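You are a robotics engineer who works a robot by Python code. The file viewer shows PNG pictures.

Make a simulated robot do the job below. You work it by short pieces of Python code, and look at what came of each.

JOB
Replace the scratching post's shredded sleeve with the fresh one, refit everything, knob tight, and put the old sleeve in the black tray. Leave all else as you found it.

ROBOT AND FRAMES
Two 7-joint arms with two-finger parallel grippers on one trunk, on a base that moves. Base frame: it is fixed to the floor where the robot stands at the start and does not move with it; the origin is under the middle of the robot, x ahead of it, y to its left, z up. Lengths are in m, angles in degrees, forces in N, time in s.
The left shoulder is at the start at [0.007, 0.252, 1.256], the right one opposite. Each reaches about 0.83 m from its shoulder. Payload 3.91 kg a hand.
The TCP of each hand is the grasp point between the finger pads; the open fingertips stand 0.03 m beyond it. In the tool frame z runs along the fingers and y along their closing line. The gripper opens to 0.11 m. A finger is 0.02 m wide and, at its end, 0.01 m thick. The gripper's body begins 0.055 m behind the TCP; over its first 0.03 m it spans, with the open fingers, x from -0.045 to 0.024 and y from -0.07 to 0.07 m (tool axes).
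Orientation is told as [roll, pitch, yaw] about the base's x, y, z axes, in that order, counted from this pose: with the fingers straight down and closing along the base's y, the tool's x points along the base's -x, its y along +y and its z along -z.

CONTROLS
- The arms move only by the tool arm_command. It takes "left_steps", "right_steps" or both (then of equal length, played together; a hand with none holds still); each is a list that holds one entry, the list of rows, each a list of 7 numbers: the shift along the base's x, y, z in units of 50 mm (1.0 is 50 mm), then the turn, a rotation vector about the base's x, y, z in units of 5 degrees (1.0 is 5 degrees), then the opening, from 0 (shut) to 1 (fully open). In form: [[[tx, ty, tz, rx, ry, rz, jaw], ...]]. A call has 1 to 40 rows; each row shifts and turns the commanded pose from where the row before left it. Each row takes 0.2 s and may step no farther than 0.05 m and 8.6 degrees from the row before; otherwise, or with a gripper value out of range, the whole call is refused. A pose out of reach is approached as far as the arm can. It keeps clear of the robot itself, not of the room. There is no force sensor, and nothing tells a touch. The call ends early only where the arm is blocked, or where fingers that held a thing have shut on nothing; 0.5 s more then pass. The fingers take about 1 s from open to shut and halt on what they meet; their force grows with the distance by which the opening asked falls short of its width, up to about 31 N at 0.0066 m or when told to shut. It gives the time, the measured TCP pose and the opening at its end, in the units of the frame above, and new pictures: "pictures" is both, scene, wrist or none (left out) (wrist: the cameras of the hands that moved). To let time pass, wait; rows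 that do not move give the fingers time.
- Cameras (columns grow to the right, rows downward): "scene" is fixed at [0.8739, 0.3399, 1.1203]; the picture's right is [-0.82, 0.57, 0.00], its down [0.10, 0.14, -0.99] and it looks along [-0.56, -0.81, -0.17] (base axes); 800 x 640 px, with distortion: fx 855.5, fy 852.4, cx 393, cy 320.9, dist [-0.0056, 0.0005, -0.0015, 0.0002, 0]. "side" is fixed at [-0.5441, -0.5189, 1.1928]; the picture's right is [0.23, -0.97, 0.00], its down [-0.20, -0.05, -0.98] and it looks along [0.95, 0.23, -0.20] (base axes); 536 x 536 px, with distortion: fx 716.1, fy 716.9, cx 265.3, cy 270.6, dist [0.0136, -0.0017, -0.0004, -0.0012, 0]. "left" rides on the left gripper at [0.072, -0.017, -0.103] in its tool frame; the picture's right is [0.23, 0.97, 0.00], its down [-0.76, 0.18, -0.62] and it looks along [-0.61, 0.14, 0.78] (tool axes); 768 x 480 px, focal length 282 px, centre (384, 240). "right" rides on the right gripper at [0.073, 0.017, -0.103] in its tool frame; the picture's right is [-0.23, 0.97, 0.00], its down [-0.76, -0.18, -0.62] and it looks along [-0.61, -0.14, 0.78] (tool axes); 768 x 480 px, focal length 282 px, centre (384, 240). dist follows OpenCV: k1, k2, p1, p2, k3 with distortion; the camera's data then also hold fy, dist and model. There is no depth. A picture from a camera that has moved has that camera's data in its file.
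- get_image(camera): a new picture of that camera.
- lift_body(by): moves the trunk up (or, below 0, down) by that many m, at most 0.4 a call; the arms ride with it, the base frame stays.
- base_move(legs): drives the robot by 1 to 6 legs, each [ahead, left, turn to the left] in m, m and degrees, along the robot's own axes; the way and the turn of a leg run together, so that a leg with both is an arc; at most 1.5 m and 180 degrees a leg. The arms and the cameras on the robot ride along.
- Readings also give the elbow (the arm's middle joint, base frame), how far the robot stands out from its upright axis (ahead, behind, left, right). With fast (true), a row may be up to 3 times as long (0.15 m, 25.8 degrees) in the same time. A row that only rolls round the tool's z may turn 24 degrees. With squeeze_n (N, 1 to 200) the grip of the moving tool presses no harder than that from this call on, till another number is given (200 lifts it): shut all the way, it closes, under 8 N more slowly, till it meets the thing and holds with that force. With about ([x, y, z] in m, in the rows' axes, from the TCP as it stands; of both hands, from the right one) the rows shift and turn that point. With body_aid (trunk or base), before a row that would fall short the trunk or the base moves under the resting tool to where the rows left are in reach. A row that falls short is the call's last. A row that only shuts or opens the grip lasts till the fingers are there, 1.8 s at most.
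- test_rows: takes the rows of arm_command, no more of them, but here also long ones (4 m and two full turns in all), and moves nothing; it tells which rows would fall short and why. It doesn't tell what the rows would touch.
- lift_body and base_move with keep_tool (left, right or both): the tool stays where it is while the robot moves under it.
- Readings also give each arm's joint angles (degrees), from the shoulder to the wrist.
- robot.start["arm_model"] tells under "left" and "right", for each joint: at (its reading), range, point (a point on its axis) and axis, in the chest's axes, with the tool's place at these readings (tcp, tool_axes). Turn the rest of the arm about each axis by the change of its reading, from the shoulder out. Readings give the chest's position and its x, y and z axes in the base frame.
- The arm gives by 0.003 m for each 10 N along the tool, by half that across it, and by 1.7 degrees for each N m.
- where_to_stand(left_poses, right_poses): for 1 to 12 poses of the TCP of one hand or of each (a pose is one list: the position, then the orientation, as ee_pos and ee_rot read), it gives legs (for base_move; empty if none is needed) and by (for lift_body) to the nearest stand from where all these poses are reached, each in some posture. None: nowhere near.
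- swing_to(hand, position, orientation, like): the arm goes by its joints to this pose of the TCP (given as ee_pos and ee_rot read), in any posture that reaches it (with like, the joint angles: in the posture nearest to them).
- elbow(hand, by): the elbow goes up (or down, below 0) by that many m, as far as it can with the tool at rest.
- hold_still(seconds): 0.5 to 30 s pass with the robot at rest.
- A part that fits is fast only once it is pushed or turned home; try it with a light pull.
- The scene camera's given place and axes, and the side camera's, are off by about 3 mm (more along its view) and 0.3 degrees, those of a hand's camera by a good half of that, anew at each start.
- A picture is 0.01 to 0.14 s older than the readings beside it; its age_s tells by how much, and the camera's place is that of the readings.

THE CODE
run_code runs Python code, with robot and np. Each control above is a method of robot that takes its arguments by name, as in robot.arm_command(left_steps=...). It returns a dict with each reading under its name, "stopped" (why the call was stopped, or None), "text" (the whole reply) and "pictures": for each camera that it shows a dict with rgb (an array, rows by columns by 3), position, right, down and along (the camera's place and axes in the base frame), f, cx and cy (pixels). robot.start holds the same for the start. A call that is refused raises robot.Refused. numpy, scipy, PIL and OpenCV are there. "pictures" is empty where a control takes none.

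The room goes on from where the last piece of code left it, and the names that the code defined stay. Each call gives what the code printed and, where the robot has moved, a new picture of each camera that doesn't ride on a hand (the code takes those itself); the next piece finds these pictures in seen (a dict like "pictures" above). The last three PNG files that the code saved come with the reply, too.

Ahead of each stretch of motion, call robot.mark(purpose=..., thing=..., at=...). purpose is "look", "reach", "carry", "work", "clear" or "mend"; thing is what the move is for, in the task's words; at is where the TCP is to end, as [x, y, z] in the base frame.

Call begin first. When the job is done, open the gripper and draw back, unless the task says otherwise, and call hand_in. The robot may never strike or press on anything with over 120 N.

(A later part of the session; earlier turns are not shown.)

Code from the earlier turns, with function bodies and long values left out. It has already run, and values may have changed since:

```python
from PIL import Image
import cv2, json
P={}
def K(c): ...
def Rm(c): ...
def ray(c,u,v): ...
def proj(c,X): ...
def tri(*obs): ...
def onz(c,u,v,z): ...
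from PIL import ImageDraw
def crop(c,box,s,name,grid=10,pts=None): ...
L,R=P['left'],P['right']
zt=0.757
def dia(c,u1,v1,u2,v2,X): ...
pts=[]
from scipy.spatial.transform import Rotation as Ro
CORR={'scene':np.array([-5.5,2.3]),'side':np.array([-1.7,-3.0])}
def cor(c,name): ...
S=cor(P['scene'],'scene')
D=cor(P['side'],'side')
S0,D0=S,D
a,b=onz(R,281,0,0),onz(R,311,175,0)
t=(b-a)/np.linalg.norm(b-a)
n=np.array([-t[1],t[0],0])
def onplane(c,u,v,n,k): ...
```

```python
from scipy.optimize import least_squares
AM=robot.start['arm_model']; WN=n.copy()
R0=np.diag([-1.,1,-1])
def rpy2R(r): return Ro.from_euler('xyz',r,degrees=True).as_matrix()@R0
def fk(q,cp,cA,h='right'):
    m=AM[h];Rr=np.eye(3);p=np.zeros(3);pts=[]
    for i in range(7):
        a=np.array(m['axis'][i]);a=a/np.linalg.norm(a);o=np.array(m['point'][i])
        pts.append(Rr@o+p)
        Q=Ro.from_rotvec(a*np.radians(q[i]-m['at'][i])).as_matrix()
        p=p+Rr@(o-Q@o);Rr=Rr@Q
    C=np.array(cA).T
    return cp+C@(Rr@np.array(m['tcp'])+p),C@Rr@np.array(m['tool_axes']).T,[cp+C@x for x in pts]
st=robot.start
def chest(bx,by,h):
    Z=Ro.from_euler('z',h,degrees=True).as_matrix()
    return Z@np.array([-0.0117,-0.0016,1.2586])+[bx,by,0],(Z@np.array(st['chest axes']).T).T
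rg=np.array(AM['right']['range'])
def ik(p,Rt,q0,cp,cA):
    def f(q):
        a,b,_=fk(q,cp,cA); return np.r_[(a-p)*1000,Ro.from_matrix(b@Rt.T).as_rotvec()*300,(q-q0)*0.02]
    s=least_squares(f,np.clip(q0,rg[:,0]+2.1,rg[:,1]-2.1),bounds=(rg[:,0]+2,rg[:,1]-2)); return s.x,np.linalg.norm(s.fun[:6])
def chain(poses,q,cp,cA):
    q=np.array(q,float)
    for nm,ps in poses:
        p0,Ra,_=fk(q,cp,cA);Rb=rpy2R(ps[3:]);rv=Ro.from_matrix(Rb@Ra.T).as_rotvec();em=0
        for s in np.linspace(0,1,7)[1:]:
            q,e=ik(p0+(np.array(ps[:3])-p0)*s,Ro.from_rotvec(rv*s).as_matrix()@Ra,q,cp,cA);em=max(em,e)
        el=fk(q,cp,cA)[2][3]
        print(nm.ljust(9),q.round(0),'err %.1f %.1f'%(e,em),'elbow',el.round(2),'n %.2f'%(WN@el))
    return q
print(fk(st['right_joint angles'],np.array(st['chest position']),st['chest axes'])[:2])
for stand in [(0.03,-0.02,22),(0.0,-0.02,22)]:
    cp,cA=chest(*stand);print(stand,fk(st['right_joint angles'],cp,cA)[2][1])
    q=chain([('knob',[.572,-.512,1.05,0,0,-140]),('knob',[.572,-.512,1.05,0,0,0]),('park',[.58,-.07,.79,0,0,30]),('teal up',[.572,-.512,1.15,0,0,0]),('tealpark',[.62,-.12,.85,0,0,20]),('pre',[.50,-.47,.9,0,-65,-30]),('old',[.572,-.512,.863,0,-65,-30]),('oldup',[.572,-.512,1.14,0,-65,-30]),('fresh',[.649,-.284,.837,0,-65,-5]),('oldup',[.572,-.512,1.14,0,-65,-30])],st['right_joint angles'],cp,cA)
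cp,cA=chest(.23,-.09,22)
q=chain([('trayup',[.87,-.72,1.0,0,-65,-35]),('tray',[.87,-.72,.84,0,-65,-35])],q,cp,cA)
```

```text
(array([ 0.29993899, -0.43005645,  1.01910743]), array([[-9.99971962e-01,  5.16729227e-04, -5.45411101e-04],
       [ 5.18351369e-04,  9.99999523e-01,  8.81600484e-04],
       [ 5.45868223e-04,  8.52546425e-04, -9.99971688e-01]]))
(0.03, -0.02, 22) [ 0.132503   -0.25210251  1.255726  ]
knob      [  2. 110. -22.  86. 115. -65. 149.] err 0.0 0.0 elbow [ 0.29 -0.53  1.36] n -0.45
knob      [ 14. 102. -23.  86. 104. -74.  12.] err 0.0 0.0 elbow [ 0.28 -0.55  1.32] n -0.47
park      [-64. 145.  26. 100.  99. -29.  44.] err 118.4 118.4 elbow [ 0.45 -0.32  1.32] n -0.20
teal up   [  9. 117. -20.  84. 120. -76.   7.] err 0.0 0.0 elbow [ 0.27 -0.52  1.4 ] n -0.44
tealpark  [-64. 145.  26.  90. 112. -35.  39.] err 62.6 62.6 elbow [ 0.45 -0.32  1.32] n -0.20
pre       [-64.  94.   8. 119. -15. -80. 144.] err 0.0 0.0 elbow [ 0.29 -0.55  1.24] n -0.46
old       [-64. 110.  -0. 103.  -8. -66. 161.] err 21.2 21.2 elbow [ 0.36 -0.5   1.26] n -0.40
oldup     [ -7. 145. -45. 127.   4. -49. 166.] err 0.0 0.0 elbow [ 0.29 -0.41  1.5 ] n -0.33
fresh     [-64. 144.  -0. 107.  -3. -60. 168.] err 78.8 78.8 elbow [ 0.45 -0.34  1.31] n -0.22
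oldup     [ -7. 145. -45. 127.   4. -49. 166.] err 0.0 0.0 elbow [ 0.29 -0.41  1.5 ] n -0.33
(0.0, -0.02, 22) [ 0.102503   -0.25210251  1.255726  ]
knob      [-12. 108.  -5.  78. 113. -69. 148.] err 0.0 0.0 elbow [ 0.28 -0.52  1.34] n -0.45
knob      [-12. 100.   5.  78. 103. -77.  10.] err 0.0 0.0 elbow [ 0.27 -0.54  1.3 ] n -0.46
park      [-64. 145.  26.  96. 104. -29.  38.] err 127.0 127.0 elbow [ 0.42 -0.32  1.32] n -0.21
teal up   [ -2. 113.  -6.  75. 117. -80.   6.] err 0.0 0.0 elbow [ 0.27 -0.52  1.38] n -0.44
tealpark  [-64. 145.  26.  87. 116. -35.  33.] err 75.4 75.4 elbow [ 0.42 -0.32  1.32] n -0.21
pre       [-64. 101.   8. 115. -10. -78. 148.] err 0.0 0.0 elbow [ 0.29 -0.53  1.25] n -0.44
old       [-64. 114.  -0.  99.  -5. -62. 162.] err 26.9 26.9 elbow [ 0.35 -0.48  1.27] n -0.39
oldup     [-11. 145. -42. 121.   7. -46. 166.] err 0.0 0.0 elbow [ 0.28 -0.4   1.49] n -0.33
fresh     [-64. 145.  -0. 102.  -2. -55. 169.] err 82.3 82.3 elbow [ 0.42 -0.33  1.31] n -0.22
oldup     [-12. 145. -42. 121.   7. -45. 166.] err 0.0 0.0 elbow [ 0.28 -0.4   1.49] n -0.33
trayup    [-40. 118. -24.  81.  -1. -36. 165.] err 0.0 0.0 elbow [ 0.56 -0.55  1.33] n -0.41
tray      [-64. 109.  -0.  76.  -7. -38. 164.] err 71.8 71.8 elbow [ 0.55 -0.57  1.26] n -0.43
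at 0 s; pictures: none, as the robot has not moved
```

```python
def sideR(yaw,th=65): # camera on top, fingers point along yaw, th from straight down
    return [0,th,yaw+180]
print(rpy2R(sideR(-30)).round(2))
for stand in [(0.03,-0.02,22),(0.12,0.0,0)]:
  for q0 in ([60,50,-60,85,90,-90,100],):
    cp,cA=chest(*stand);print(stand,fk(st['right_joint angles'],cp,cA)[2][1])
    q0,e=ik(np.array([.572,-.512,1.1]),rpy2R([0,0,-140]),np.array(q0,float),cp,cA)
    q=chain([('knob',[.572,-.512,1.05,0,0,-140]),('knob',[.572,-.512,1.05,0,0,0]),('park',[.58,-.07,.79,0,0,30]),('teal up',[.572,-.512,1.15,0,0,60]),('tealpark',[.62,-.12,.85,0,0,130]),('pre',[.50,-.47,.9,*sideR(-30)]),('old',[.572,-.512,.863,*sideR(-30)]),('oldup',[.572,-.512,1.14,*sideR(-30)]),('fresh',[.649,-.284,.837,*sideR(-15)]),('oldup',[.572,-.512,1.14,*sideR(-30)])],q0,cp,cA)
cp,cA=chest(.23,-.09,22)
q=chain([('trayup',[.87,-.72,1.0,*sideR(-35)]),('tray',[.87,-.72,.84,*sideR(-35)])],q,cp,cA)
```

```text
[[ 0.37 -0.5   0.78]
 [-0.21 -0.87 -0.45]
 [ 0.91  0.   -0.42]]
(0.03, -0.02, 22) [ 0.132503   -0.25210251  1.255726  ]
knob      [   8.   70.   22.   86.   67. -109.  150.] err 0.0 0.0 elbow [ 0.28 -0.53  1.15] n -0.46
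knob      [  -3.   78.   23.   86.   77. -100.   13.] err 0.0 0.0 elbow [ 0.27 -0.55  1.19] n -0.47
park      [ 43.  23. -39.  71.  37. -89.  17.] err 0.0 0.0 elbow [ 0.36 -0.28  1.01] n -0.19
teal up   [  16.   83.   16.   84.   79. -113.  -47.] err 0.0 0.0 elbow [ 0.29 -0.55  1.23] n -0.47
tealpark  [ 49.  32. -41.  73.  47. -92. -86.] err 0.0 0.0 elbow [ 0.38 -0.32  1.05] n -0.22
pre       [  5.  89. -57. 119. -17. -79. -41.] err 0.0 0.0 elbow [ 0.27 -0.55  1.22] n -0.48
old       [ 10.  82. -54.  99. -17. -63. -46.] err 0.0 0.0 elbow [ 0.27 -0.55  1.18] n -0.47
oldup     [ 19. 127. -49. 127.  15. -53. -49.] err 0.0 0.0 elbow [ 0.22 -0.52  1.44] n -0.45
fresh     [ 25.  52. -49.  92. -22. -63. -77.] err 0.0 0.0 elbow [ 0.3  -0.45  1.05] n -0.37
oldup     [ 29. 122. -52. 127.  17. -55. -58.] err 0.0 0.0 elbow [ 0.21 -0.54  1.41] n -0.48
(0.12, 0.0, 0) [ 0.128092 -0.2536    1.255726]
knob      [ 70.  67. -54.  85.  79. -99. 153.] err 0.0 0.0 elbow [ 0.27 -0.55  1.2 ] n -0.48
knob      [ 73.  68. -59.  85.  80. -97.  13.] err 0.0 0.0 elbow [ 0.27 -0.55  1.21] n -0.48
park      [ 61.  14. -79.  69.  55. -78.  26.] err 0.0 0.0 elbow [ 0.39 -0.3   1.06] n -0.20
teal up   [  88.   67.  -61.   83.   83. -109.  -47.] err 0.0 0.0 elbow [ 0.28 -0.55  1.24] n -0.47
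tealpark  [ 70.  20. -81.  72.  65. -80. -78.] err 0.0 0.0 elbow [ 0.41 -0.34  1.1 ] n -0.24
pre       [  59.   76. -103.  119.  -20.  -74.  -56.] err 0.0 0.0 elbow [ 0.21 -0.57  1.18] n -0.51
old       [  61.   68. -102.   99.  -18.  -61.  -54.] err 0.0 0.0 elbow [ 0.24 -0.55  1.16] n -0.48
oldup     [ 86.  89. -84. 126.  21. -67. -95.] err 0.0 0.0 elbow [ 0.16 -0.59  1.25] n -0.53
fresh     [ 60.  42. -98.  91. -17. -66. -66.] err 0.0 0.0 elbow [ 0.34 -0.45  1.09] n -0.36
oldup     [ 84.  89. -82. 126.  21. -67. -95.] err 0.0 0.0 elbow [ 0.16 -0.59  1.25] n -0.53
trayup    [ 73.  93. -99.  81.   7. -38. -67.] err 0.0 0.0 elbow [ 0.47 -0.63  1.25] n -0.50
tray      [  55.   70. -105.   53.  -13.  -34.  -30.] err 0.0 0.0 elbow [ 0.54 -0.57  1.15] n -0.43
at 0 s; pictures: none, as the robot has not moved
```

```python
ST={}
def upd(r,show=True):
    ST.update({k:v for k,v in r.items() if k not in('pictures',)})
    if show: print('t',r['t'],'stop',r['stopped'],'| pos',r['right_ee_pos'],'rot',r['right_ee_rot'],'open',r['right_opening'],'| q',r['right_joint angles'],'elbow',r['right_elbow'],'n %.2f'%(WN@np.array(r['right_elbow'])))
    return r
robot.mark(purpose='reach',thing='knob',at=[0.572,-0.512,1.052])
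r=upd(robot.base_move(legs=[[0.09,-0.011,8]]));print(r['text'])
cp,cA=np.array(ST['chest position']),ST['chest axes']
qa=np.array(ST['right_joint angles'])
for tgt in ([.572,-.512,1.15],[.54,-.48,1.14],[.52,-.46,1.13]):
    qb,e=ik(np.array(tgt),rpy2R([0,0,-148]),np.array([80,70,-65,88,85,-100,160.]),cp,cA);print(tgt,qb.round(0),e)
    for s in np.linspace(0,1,9):
        p,Rt,pts=fk(qa+(qb-qa)*s,cp,cA)
        tips=[p+Rt@[0,y,.03] for y in(-.065,.065)]
        print('  ',p.round(3),'el n %.2f'%(WN@pts[3]),[(round(float(np.hypot(a[0]-.572,a[1]+.512)),3),round(float(a[2]),3)) for a in tips])
```

```text
t 1.7 stop None | pos [0.444, -0.3905, 1.0189] rot [0.0, -0.1, 7.7] open 0.1102 | q [-3.2, 94.4, -0.2, 125.8, 86.7, -78.0, 36.6] elbow [0.2104, -0.5789, 1.2746] n -0.51
t: 1.7
left_ee_pos: [0.5182, 0.0414, 1.071]
left_ee_rot: [0.0, -0.1, 7.8]
left_opening: 0.1102
left_joint angles: [98.7, 10.4, -89.7, 88.7, 90.4, -90.4, 78.3]
left_elbow: [0.3878, 0.322, 1.2603]
right_ee_pos: [0.444, -0.3905, 1.0189]
right_ee_rot: [0.0, -0.1, 7.7]
right_opening: 0.1102
right_joint angles: [-3.2, 94.4, -0.2, 125.8, 86.7, -78.0, 36.6]
right_elbow: [0.2104, -0.5789, 1.2746]
trunk travel left (down, up): [-0.509, 0.005]
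robot x, y, heading: [0.089, -0.0052, 7.8]
stands out: [0.476, 0.28, 0.339, 0.654]
chest position: [0.0773, -0.0062, 1.2588]
chest axes: [[0.9807, 0.1338, -0.1427], [-0.1352, 0.9908, 0.0], [0.1414, 0.0193, 0.9898]]
[0.572, -0.512, 1.15] [  87.   76.  -61.   83.   85. -108.  162.] 0.0011655935541274303
   [ 0.446 -0.389  1.02 ] el n -0.51 [(0.132, 0.99), (0.231, 0.99)]
   [ 0.466 -0.416  1.031] el n -0.52 [(0.125, 1.001), (0.182, 1.0)]
   [ 0.484 -0.44   1.041] el n -0.52 [(0.125, 1.011), (0.134, 1.012)]
   [ 0.501 -0.459  1.052] el n -0.51 [(0.124, 1.021), (0.091, 1.024)]
   [ 0.517 -0.474  1.065] el n -0.51 [(0.119, 1.033), (0.055, 1.036)]
   [ 0.532 -0.486  1.079] el n -0.50 [(0.108, 1.048), (0.034, 1.051)]
   [ 0.547 -0.496  1.098] el n -0.49 [(0.094, 1.067), (0.037, 1.069)]
   [ 0.561 -0.504  1.121] el n -0.48 [(0.079, 1.091), (0.051, 1.091)]
   [ 0.572 -0.512  1.15 ] el n -0.47 [(0.065, 1.12), (0.065, 1.12)]
[0.54, -0.48, 1.14] [  76.   80.  -51.   96.   88. -107.  170.] 0.23908813874759602
   [ 0.446 -0.389  1.02 ] el n -0.51 [(0.132, 0.99), (0.231, 0.99)]
   [ 0.461 -0.409  1.032] el n -0.52 [(0.132, 1.002), (0.191, 1.001)]
   [ 0.474 -0.427  1.043] el n -0.52 [(0.137, 1.014), (0.152, 1.013)]
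   [ 0.486 -0.441  1.056] el n -0.52 [(0.141, 1.025), (0.113, 1.026)]
   [ 0.498 -0.453  1.068] el n -0.51 [(0.141, 1.037), (0.078, 1.04)]
   [ 0.509 -0.462  1.083] el n -0.51 [(0.137, 1.052), (0.047, 1.054)]
   [ 0.52  -0.469  1.099] el n -0.50 [(0.13, 1.068), (0.021, 1.07)]
   [ 0.531 -0.475  1.118] el n -0.50 [(0.12, 1.088), (0.01, 1.088)]
   [ 0.54 -0.48  1.14] el n -0.49 [(0.109, 1.11), (0.023, 1.11)]
[0.52, -0.46, 1.13] [ 157.   80. -145.  101.  100.  -92.  170.] 14.11704512738051
   [ 0.446 -0.389  1.02 ] el n -0.51 [(0.132, 0.99), (0.231, 0.99)]
   [ 0.453 -0.403  1.024] el n -0.52 [(0.142, 0.992), (0.202, 0.995)]
   [ 0.462 -0.409  1.027] el n -0.52 [(0.155, 0.994), (0.175, 1.0)]
   [ 0.473 -0.411  1.032] el n -0.51 [(0.163, 1.0), (0.151, 1.005)]
   [ 0.487 -0.412  1.041] el n -0.51 [(0.168, 1.011), (0.127, 1.012)]
   [ 0.501 -0.416  1.055] el n -0.50 [(0.168, 1.027), (0.102, 1.024)]
   [ 0.513 -0.425  1.075] el n -0.50 [(0.163, 1.049), (0.071, 1.042)]
   [ 0.522 -0.442  1.101] el n -0.50 [(0.15, 1.074), (0.034, 1.068)]
   [ 0.524 -0.468  1.13 ] el n -0.50 [(0.129, 1.102), (0.015, 1.099)]
at 2 s; pictures: scene, side
```

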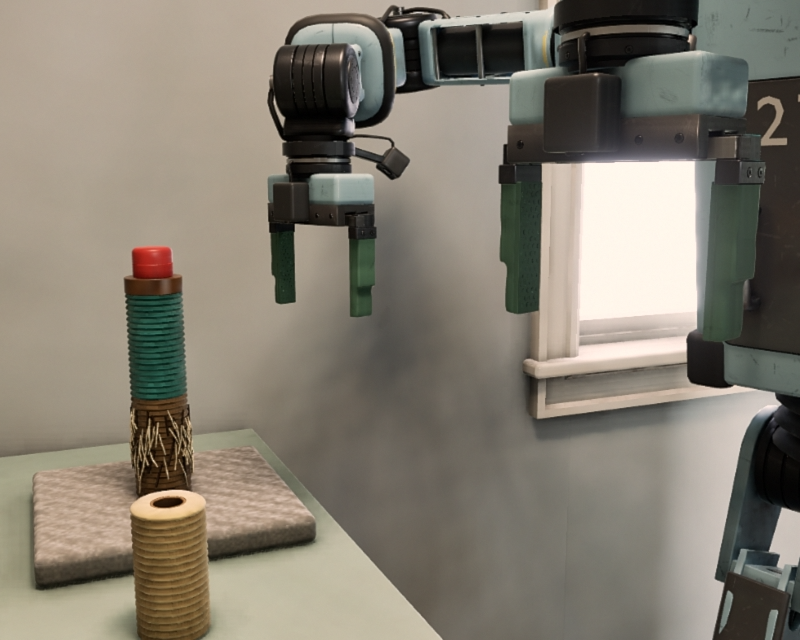

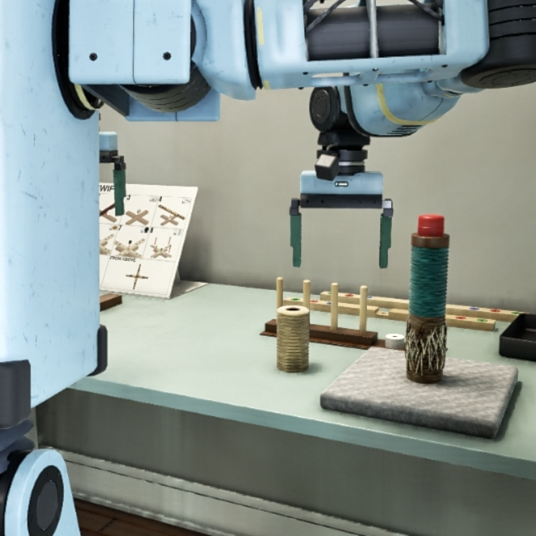

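```python
from scipy.interpolate import PchipInterpolator
HIST=[(dict(st),P['scene'],P['side']),(dict(ST),seen['scene'],seen['side'])]
OM=0.11; JAW=[1.0]
def cur(): return np.array(ST['right_ee_pos'],float),rpy2R(ST['right_ee_rot'])
def plan(wps,v=0.035,w=8.0,blend=0.0,p0=None,Ra=None):
    """wps: (pos or None, turn, opening m or None[, speed]); turn: None, rpy list, or ('z',deg)"""
    if p0 is None: p0,Ra=cur()
    j0=JAW[0];seq=[(p0,Ra,j0)]
    for wp in wps:
        p,tn,op=wp[:3];vv=wp[3] if len(wp)>3 else v
        p=p0 if p is None else np.array(p,float); j=j0 if op is None else op/OM
        if tn is None: rv=np.zeros(3)
        elif isinstance(tn,tuple): rv=np.radians([0,0,tn[1]])
        else: rv=Ro.from_matrix(rpy2R(tn)@Ra.T).as_rotvec()
        N=int(max(1,np.ceil(np.linalg.norm(p-p0)/vv-1e-6),np.ceil(np.degrees(np.linalg.norm(rv))/w-1e-6)))
        for k in range(1,N+1):
            s=k/N; seq.append((p0+(p-p0)*s,Ro.from_rotvec(rv*s).as_matrix()@Ra,j0+(j-j0)*s))
        p0,Ra,j0=seq[-1]
    return seq2rows(seq)
def seq2rows(seq):
    return [[*map(float,(b[0]-a[0])/0.05),*map(float,np.degrees(Ro.from_matrix(b[1]@a[1].T).as_rotvec())/5),float(np.clip(b[2],0,1))] for a,b in zip(seq,seq[1:])]
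def play(rows,**kw):
    for i in range(0,len(rows),40):
        r=upd(robot.arm_command(right_steps=[rows[i:i+40]],**kw)); JAW[0]=rows[i:i+40][-1][6]
        if r['stopped']: print(r['text']); break
    return r
def go(wps,v=0.035,w=8.0,**kw): return play(plan(wps,v,w),**kw)
def snap(*cams):
    out=[]
    for c in cams:
        p=robot.get_image(camera=c)['pictures'][c]; out.append(cor(p,c) if c in CORR else p)
    return out
def tips(s=None):
    s=s or ST;p=np.array(s['right_ee_pos']);Rt=rpy2R(s['right_ee_rot']);o=s['right_opening']/2
    return [p+Rt@[sx*.01,sy*(o+t),.03] for sy in(-1,1) for sx in(-1,1) for t in(0,.01)]
def ring(c,r,z,N=36): return [[c[0]+r*np.cos(a),c[1]+r*np.sin(a),z] for a in np.linspace(0,2*np.pi,N,endpoint=False)]
tgt=np.array([.50,-.44,1.11])
qb,e=ik(tgt,rpy2R([0,0,-70]),np.array([70,70,-50,100,85,-100,100.]),cp,cA);print(qb.round(0),e)
ok=e<1
for s in np.linspace(0,1,9):
    p,Rt,pts=fk(qa+(qb-qa)*s,cp,cA)
    tp=[p+Rt@[0,y,.03] for y in(-.065,.065)]
    dd=[(round(float(np.hypot(a[0]-.572,a[1]+.512)),3),round(float(a[2]),3)) for a in tp]
    ok&=all(d>0.075 or z>1.07 for d,z in dd) and WN@pts[3]>-.56
    print('  ',p.round(3),'el n %.2f'%(WN@pts[3]),dd)
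print(ok)
if ok:
    upd(robot.swing_to(hand='right',position=tgt.tolist(),orientation=[0,0,-70],like=qb.tolist()))
    rows=plan([([.572,-.512,1.095],('z',-76),0.07)])
    print(robot.test_rows(right_steps=[rows])['text'])
```

```text
[  68.   86.  -50.  110.   91. -100.  102.] 0.0028134999332831766
   [ 0.446 -0.389  1.02 ] el n -0.51 [(0.132, 0.99), (0.231, 0.99)]
   [ 0.453 -0.401  1.03 ] el n -0.52 [(0.13, 1.0), (0.21, 0.999)]
   [ 0.46 -0.41  1.04] el n -0.52 [(0.132, 1.01), (0.191, 1.009)]
   [ 0.467 -0.418  1.05 ] el n -0.52 [(0.135, 1.02), (0.172, 1.019)]
   [ 0.474 -0.425  1.06 ] el n -0.52 [(0.137, 1.03), (0.154, 1.03)]
   [ 0.481 -0.43   1.071] el n -0.51 [(0.14, 1.041), (0.138, 1.041)]
   [ 0.487 -0.434  1.083] el n -0.51 [(0.141, 1.052), (0.123, 1.053)]
   [ 0.494 -0.437  1.096] el n -0.51 [(0.142, 1.065), (0.108, 1.066)]
   [ 0.5  -0.44  1.11] el n -0.51 [(0.142, 1.08), (0.095, 1.08)]
True
t 5.2 stop None | pos [0.4994, -0.4412, 1.1103] rot [0.0, 0.1, -70.1] open 0.1102 | q [65.0, 85.2, -47.3, 109.9, 90.9, -100.0, 101.6] elbow [0.2262, -0.5749, 1.2485] n -0.51
every row is in reach
at 5 s; pictures: scene, side
```

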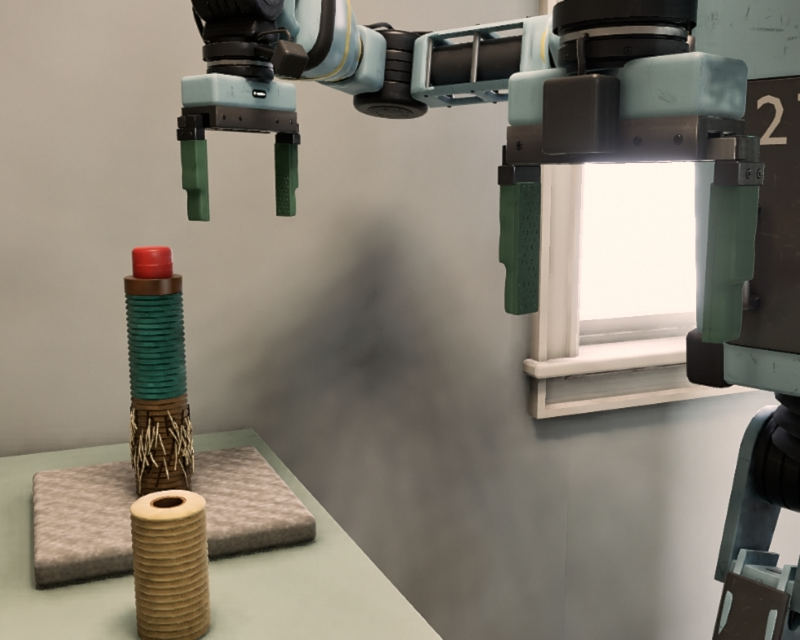

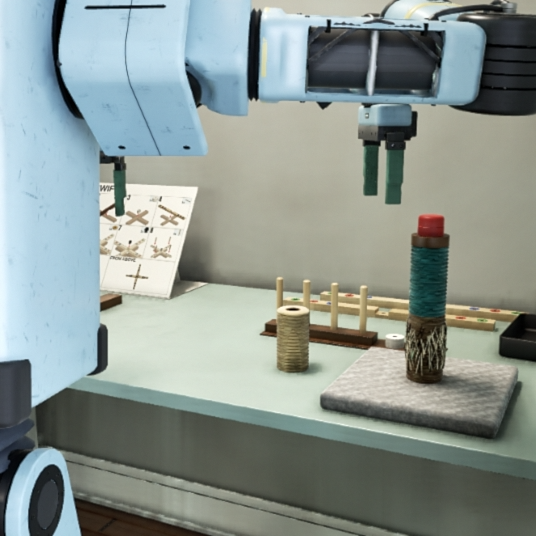

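```python
HIST.append((dict(ST),seen['scene'],seen['side']))
Rw,=snap('right');Image.fromarray(Rw['rgb']).save('r0.png');Rw0=Rw
play(rows)
S,D,Rw=snap('scene','side','right')
C0=np.array([.572,-.5125])
def mont(names,out):
    ims=[Image.open(x) for x in names];W=sum(i.width for i in ims);H=max(i.height for i in ims)
    m=Image.new('RGB',(W,H));x=0
    for i in ims: m.paste(i,(x,0));x+=i.width
    m.save(out)
    import os
    for x in names: os.remove(x)
crop(S,(100,190,210,300),7,'a.png',pts=proj(S,tips()+ring(C0,.0197,1.033)))
crop(D,(390,180,470,260),9,'b.png',pts=proj(D,tips()+ring(C0,.0197,1.033)))
mont(['a.png','b.png'],'m.png')
crop(Rw,(0,0,768,480),2,'r.png',grid=50,pts=proj(Rw,ring(C0,.0285,1.018)+tips()))
```

```text
t 7.5 stop None | pos [0.5744, -0.5117, 1.0958] rot [0.0, -0.1, -146.2] open 0.07 | q [67.0, 74.5, -45.2, 84.5, 80.5, -103.8, 159.6] elbow [0.2753, -0.5526, 1.2163] n -0.47
at 8 s; pictures: scene, side, r0.png, m.png, r.png
```

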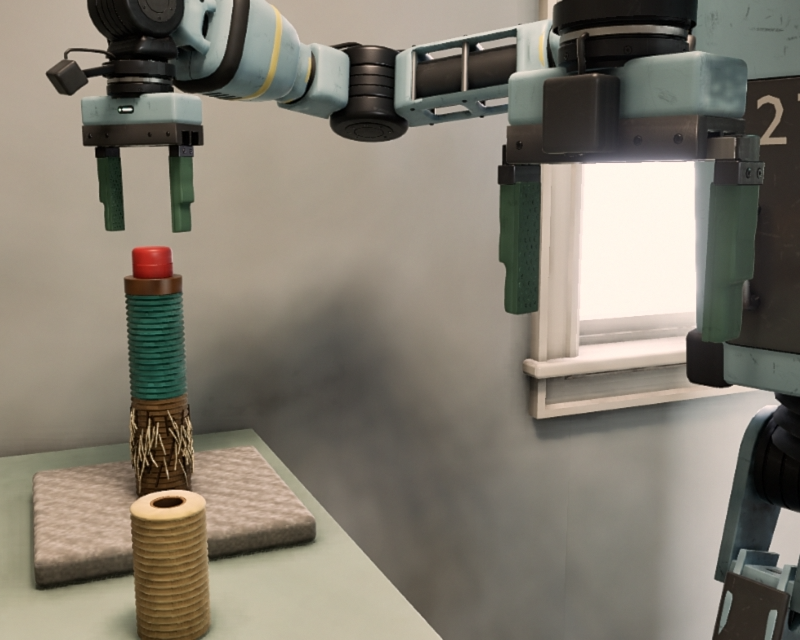

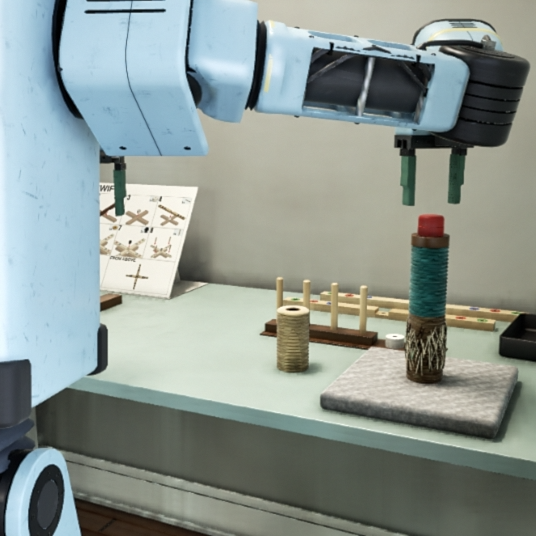

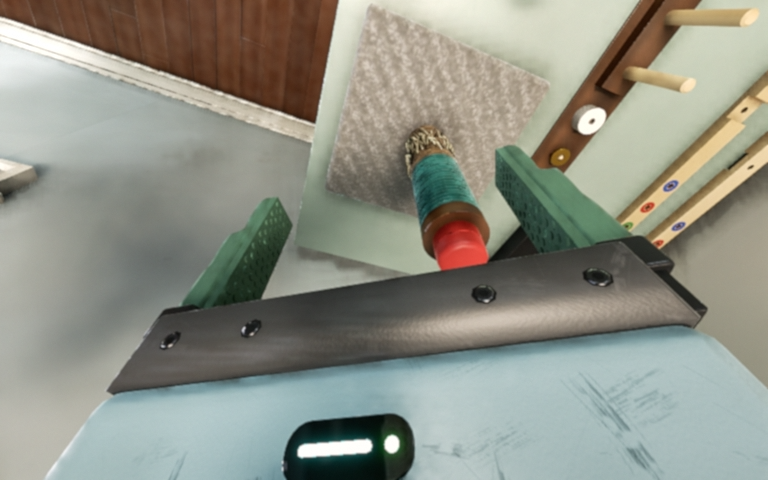

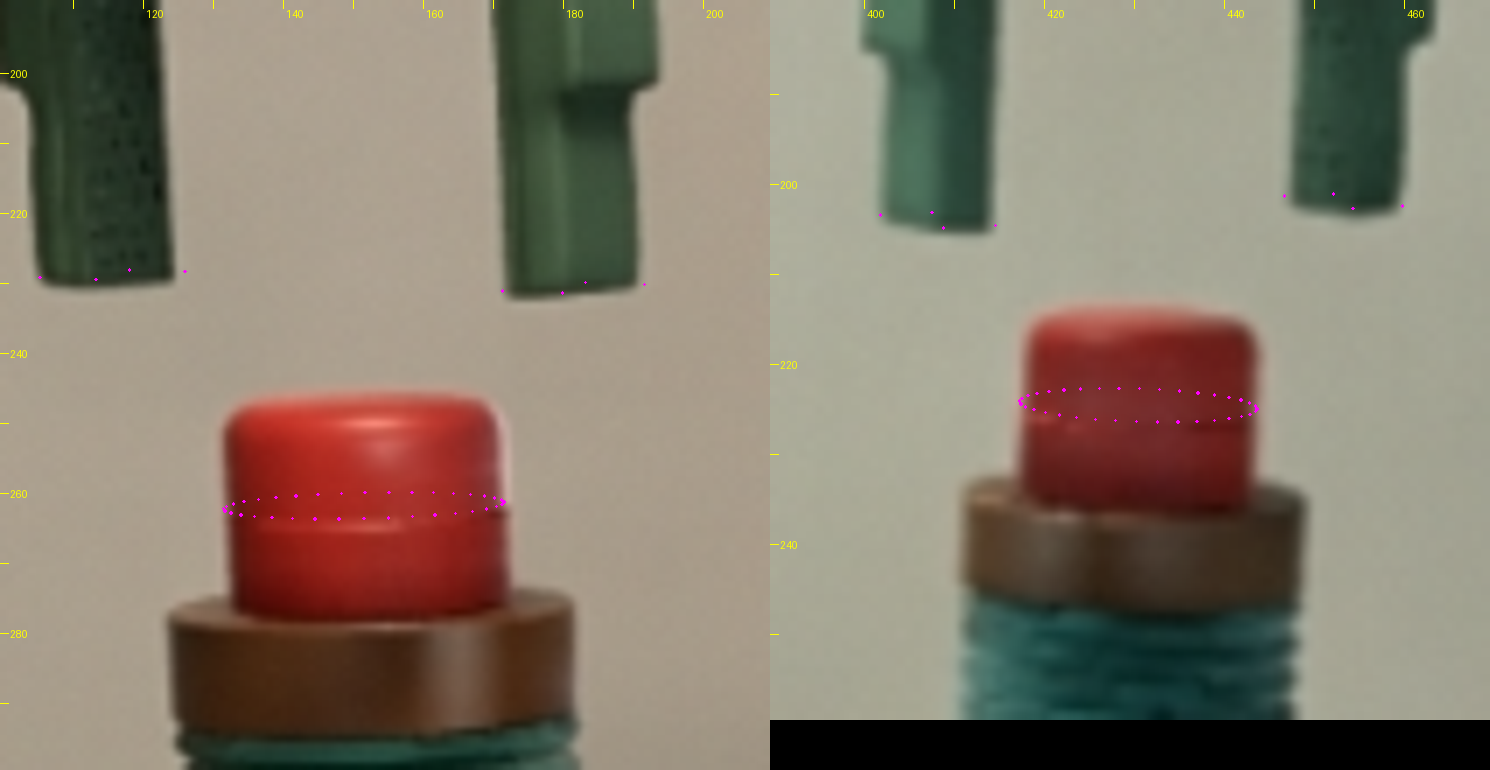

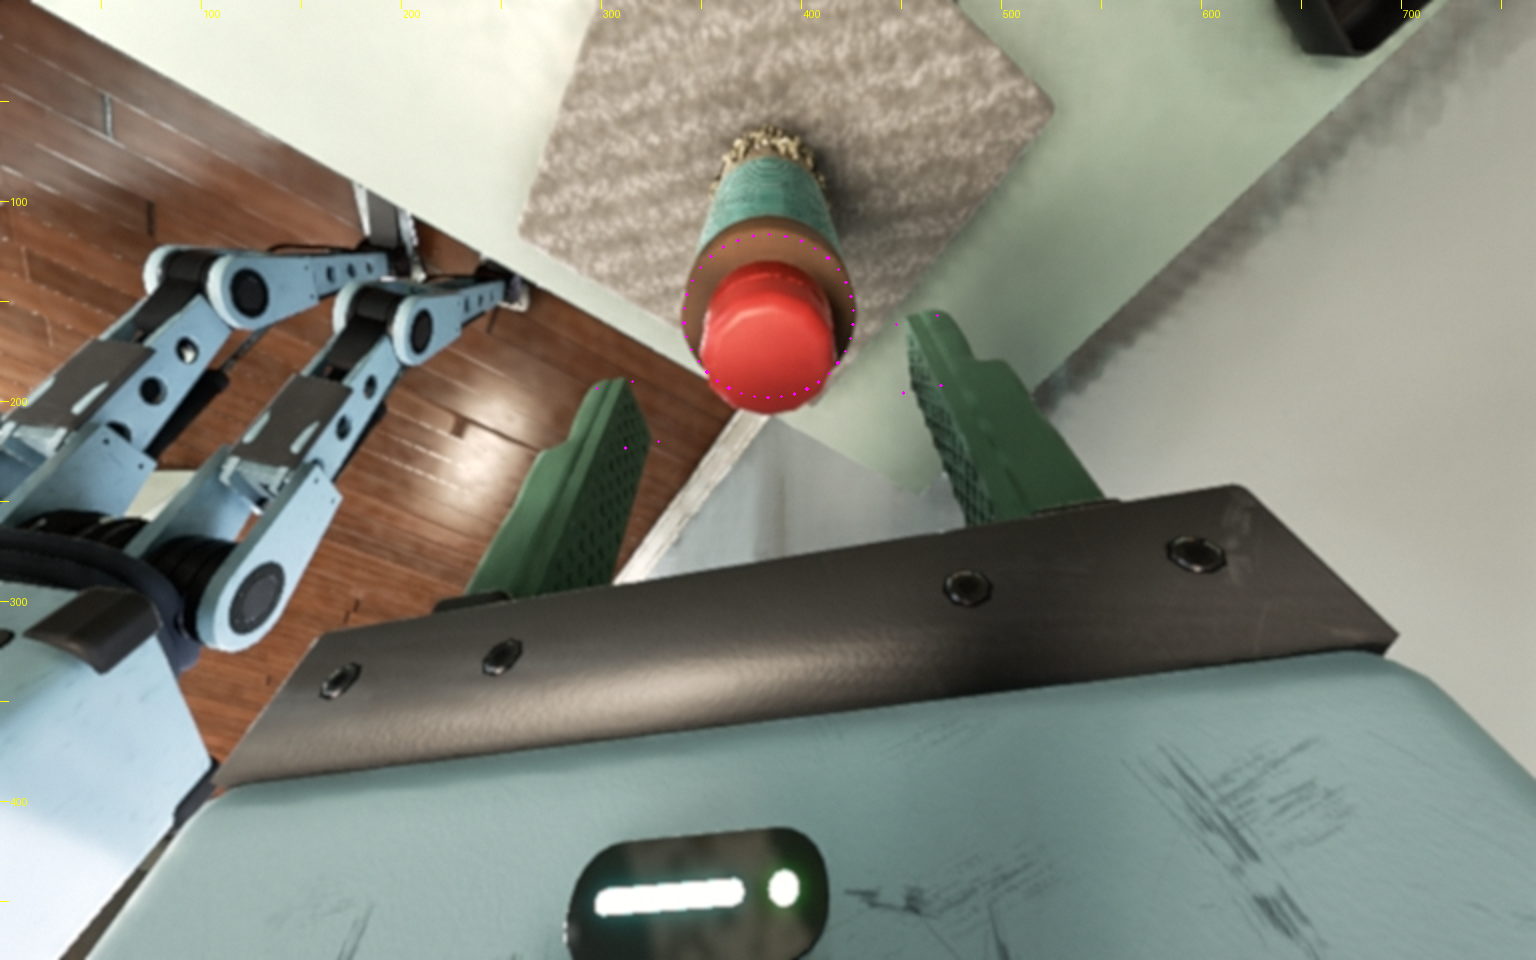

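```python
HIST.append((dict(ST),seen['scene'],seen['side']));Rw1=Rw
def topview(c,z,x0,x1,y0,y1,res,name,marks=()):
    xs=np.arange(x1,x0,-res);ys=np.arange(y1,y0,-res)
    X,Y=np.meshgrid(xs,ys,indexing='ij');q=(np.stack([X,Y,np.full_like(X,z)],-1)-np.array(c['position']))@Rm(c).T
    u=(q[...,0]/q[...,2]*c['f']+c['cx']).astype('f4');v=(q[...,1]/q[...,2]*c.get('fy',c['f'])+c['cy']).astype('f4')
    im=Image.fromarray(cv2.remap(c['rgb'],u,v,cv2.INTER_CUBIC));d=ImageDraw.Draw(im)
    for m in marks:
        a=(y1-m[1])/res;b=(x1-m[0])/res;d.ellipse([a-1.5,b-1.5,a+1.5,b+1.5],fill='cyan')
    im.save(name)
topview(Rw,1.044,.537,.607,-.5475,-.4775,0.0001,'a.png',ring(C0,.0197,1.044))
topview(Rw,0.757,.3,1.1,-.95,-.1,0.001,'b.png')
topview(Rw0,0.757,.3,1.1,-.95,-.1,0.001,'c.png')
print('tray',onz(Rw,652,26,.757),onz(Rw,638,0,.757),onz(Rw,680,28,.797),onz(Rw,716,0,.797))
for s,_,_ in HIST[1:]:
    print(s['chest position'],s['robot x, y, heading'],s['chest axes'][1],s['right_ee_pos'],fk(s['right_joint angles'],np.array(s['chest position']),s['chest axes'])[0].round(4))
```

```text
tray [ 0.7521 -0.8022  0.757 ] [ 0.7642 -0.7641  0.757 ] [ 0.7523 -0.8051  0.797 ] [ 0.7832 -0.8182  0.797 ]
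[0.0773, -0.0062, 1.2588] [0.089, -0.0052, 7.8] [-0.1352, 0.9908, 0.0] [0.444, -0.3905, 1.0189] [ 0.4456 -0.3888  1.0196]
[0.0764, -0.007, 1.2594] [0.0892, -0.0052, 7.8] [-0.1353, 0.9908, 0.0] [0.4994, -0.4412, 1.1103] [ 0.5004 -0.4407  1.1102]
[0.0765, -0.0071, 1.2594] [0.0892, -0.0052, 7.8] [-0.1353, 0.9908, 0.0001] [0.5744, -0.5117, 1.0958] [ 0.5743 -0.5109  1.0957]
at 8 s; pictures: a.png, b.png, c.png
```

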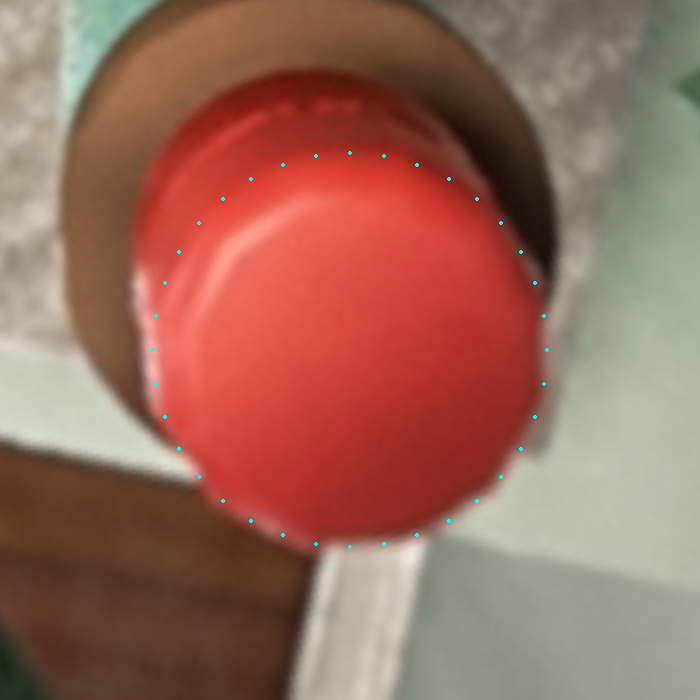

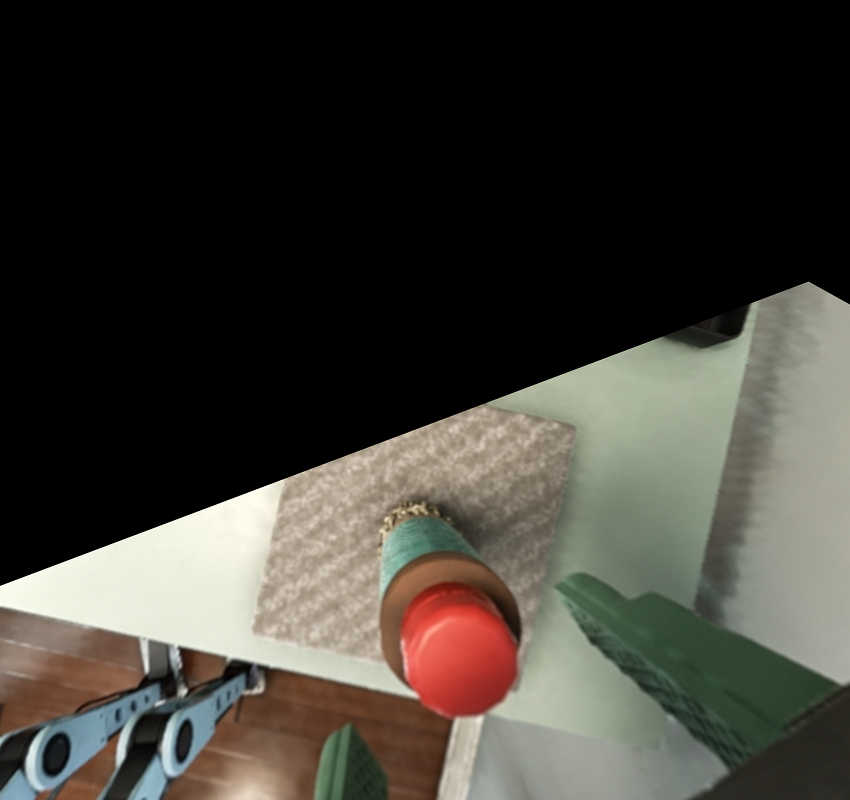

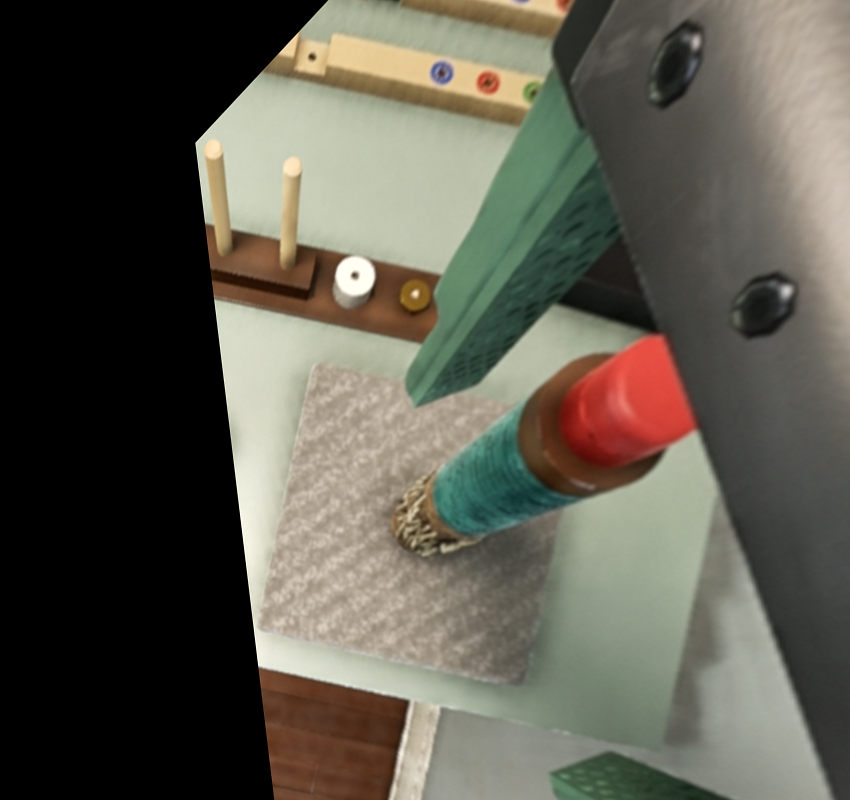

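```python
C0=np.array([.5718,-.5124])
go([([*C0,1.0515],None,0.056)],v=0.018)
p,_=cur();print('off',(p[:2]-C0).round(4))
go([([*C0,1.0515],None,0.046),(None,None,0.0)])
def look(z0=None,pts=(),wrist=True,box=((100,200,210,310),(390,185,470,270)),sc=(7,9)):
    global S,D,Rw
    S,D,Rw=snap('scene','side','right')
    pts=list(pts)
    crop(S,box[0],sc[0],'a.png',pts=proj(S,pts) if pts else None)
    crop(D,box[1],sc[1],'b.png',pts=proj(D,pts) if pts else None)
    mont(['a.png','b.png'],'m.png')
    if wrist: crop(Rw,(184,0,584,300),3,'r.png',grid=25,pts=proj(Rw,pts) if pts else None)
look()
```

```text
t 8.7 stop None | pos [0.572, -0.5126, 1.0518] rot [0.1, -0.2, -146.2] open 0.0562 | q [63.9, 76.1, -50.0, 85.2, 81.6, -96.0, 159.8] elbow [0.2698, -0.5557, 1.2151] n -0.48
off [ 0.0002 -0.0002]
t 10.0 stop None | pos [0.5719, -0.5118, 1.0511] rot [0.1, -0.2, -146.1] open 0.0384 | q [63.9, 76.2, -49.9, 85.5, 81.6, -96.0, 160.0] elbow [0.2698, -0.5557, 1.2151] n -0.48
at 10 s; pictures: scene, side, m.png, r.png
```

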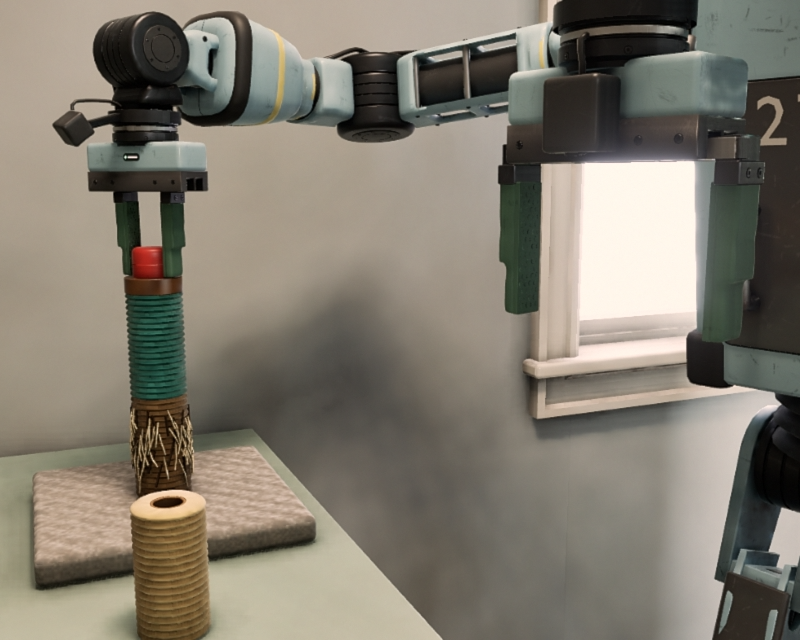

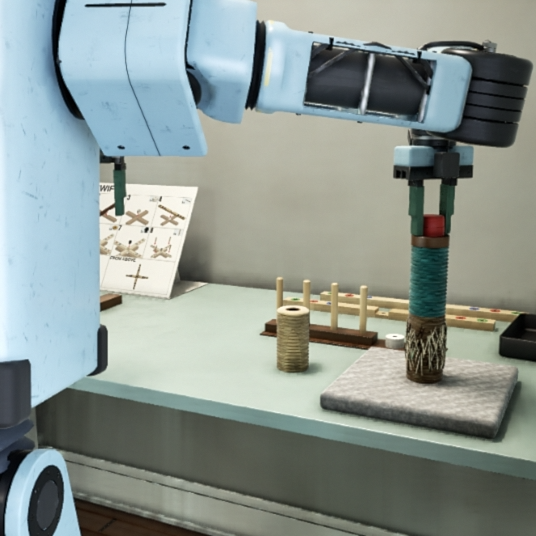

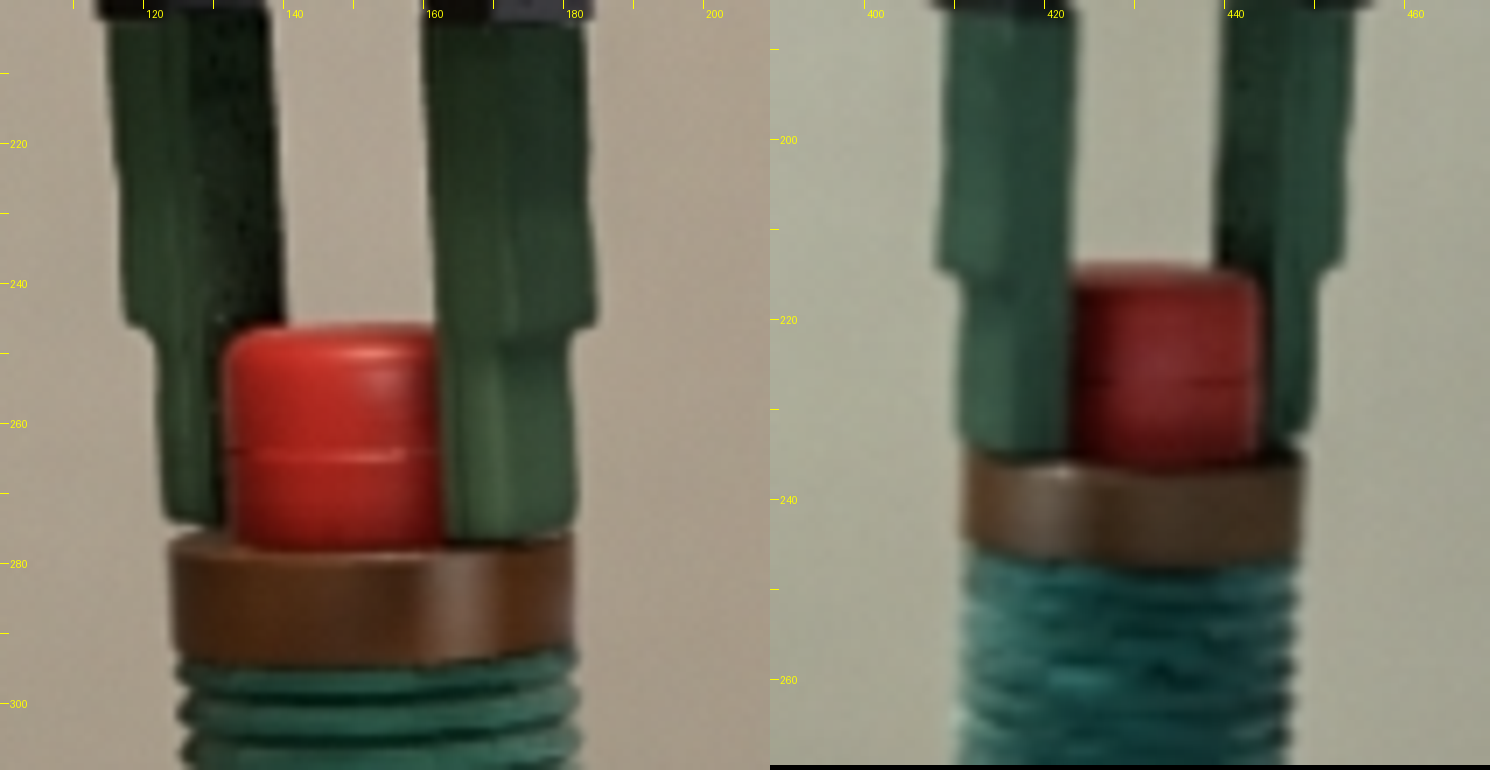

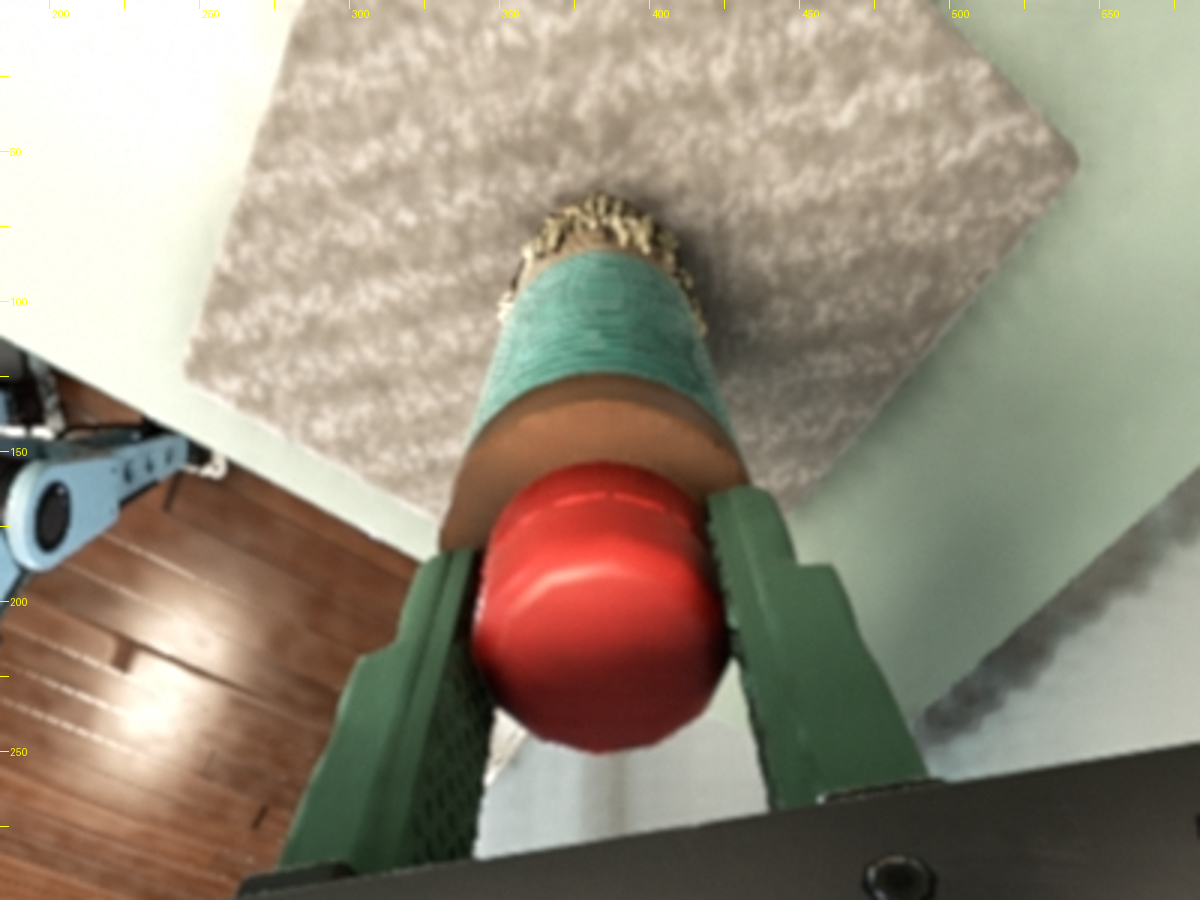

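```python
Kref=(S,D,Rw)
def roll(deg,dz=0.,step=20.,jaw=None,dxy=(0,0)):
    N=int(np.ceil(abs(deg)/step)); j=JAW[0] if jaw is None else jaw/OM
    return [[dxy[0]/N/.05,dxy[1]/N/.05,dz/N/.05,0,0,deg/N/5,j] for _ in range(N)]
def shift(a,b,box):
    g=lambda c:cv2.GaussianBlur(cv2.cvtColor(c['rgb'],cv2.COLOR_RGB2GRAY).astype('f4'),(0,0),.8)[box[1]:box[3],box[0]:box[2]]
    try:
        cc,W=cv2.findTransformECC(g(a),g(b),np.eye(2,3,dtype='f4'),cv2.MOTION_TRANSLATION,(3,100,1e-5),None,1); return W[:,2].round(2)
    except Exception as e: return None
def basecheck(): print('base shift px',shift(S0,S,(290,500,330,555)),shift(S0,S,(20,555,60,600)),shift(S0,S,(235,438,275,465)),shift(D0,D,(480,410,510,445)))
robot.mark(purpose='work',thing='knob',at=[*C0,1.052])
play(roll(25,step=8.4))
look();basecheck()
```

```text
t 11.0 stop None | pos [0.5716, -0.5119, 1.0512] rot [0.0, -0.2, -120.8] open 0.0383 | q [63.6, 76.2, -49.7, 85.6, 81.6, -95.9, 134.7] elbow [0.2682, -0.5545, 1.2148] n -0.48
base shift px [-0.08  0.05] [-0.01  0.05] [2.62 0.88] [-0.11  0.05]
at 11 s; pictures: scene, side, m.png, r.png
```

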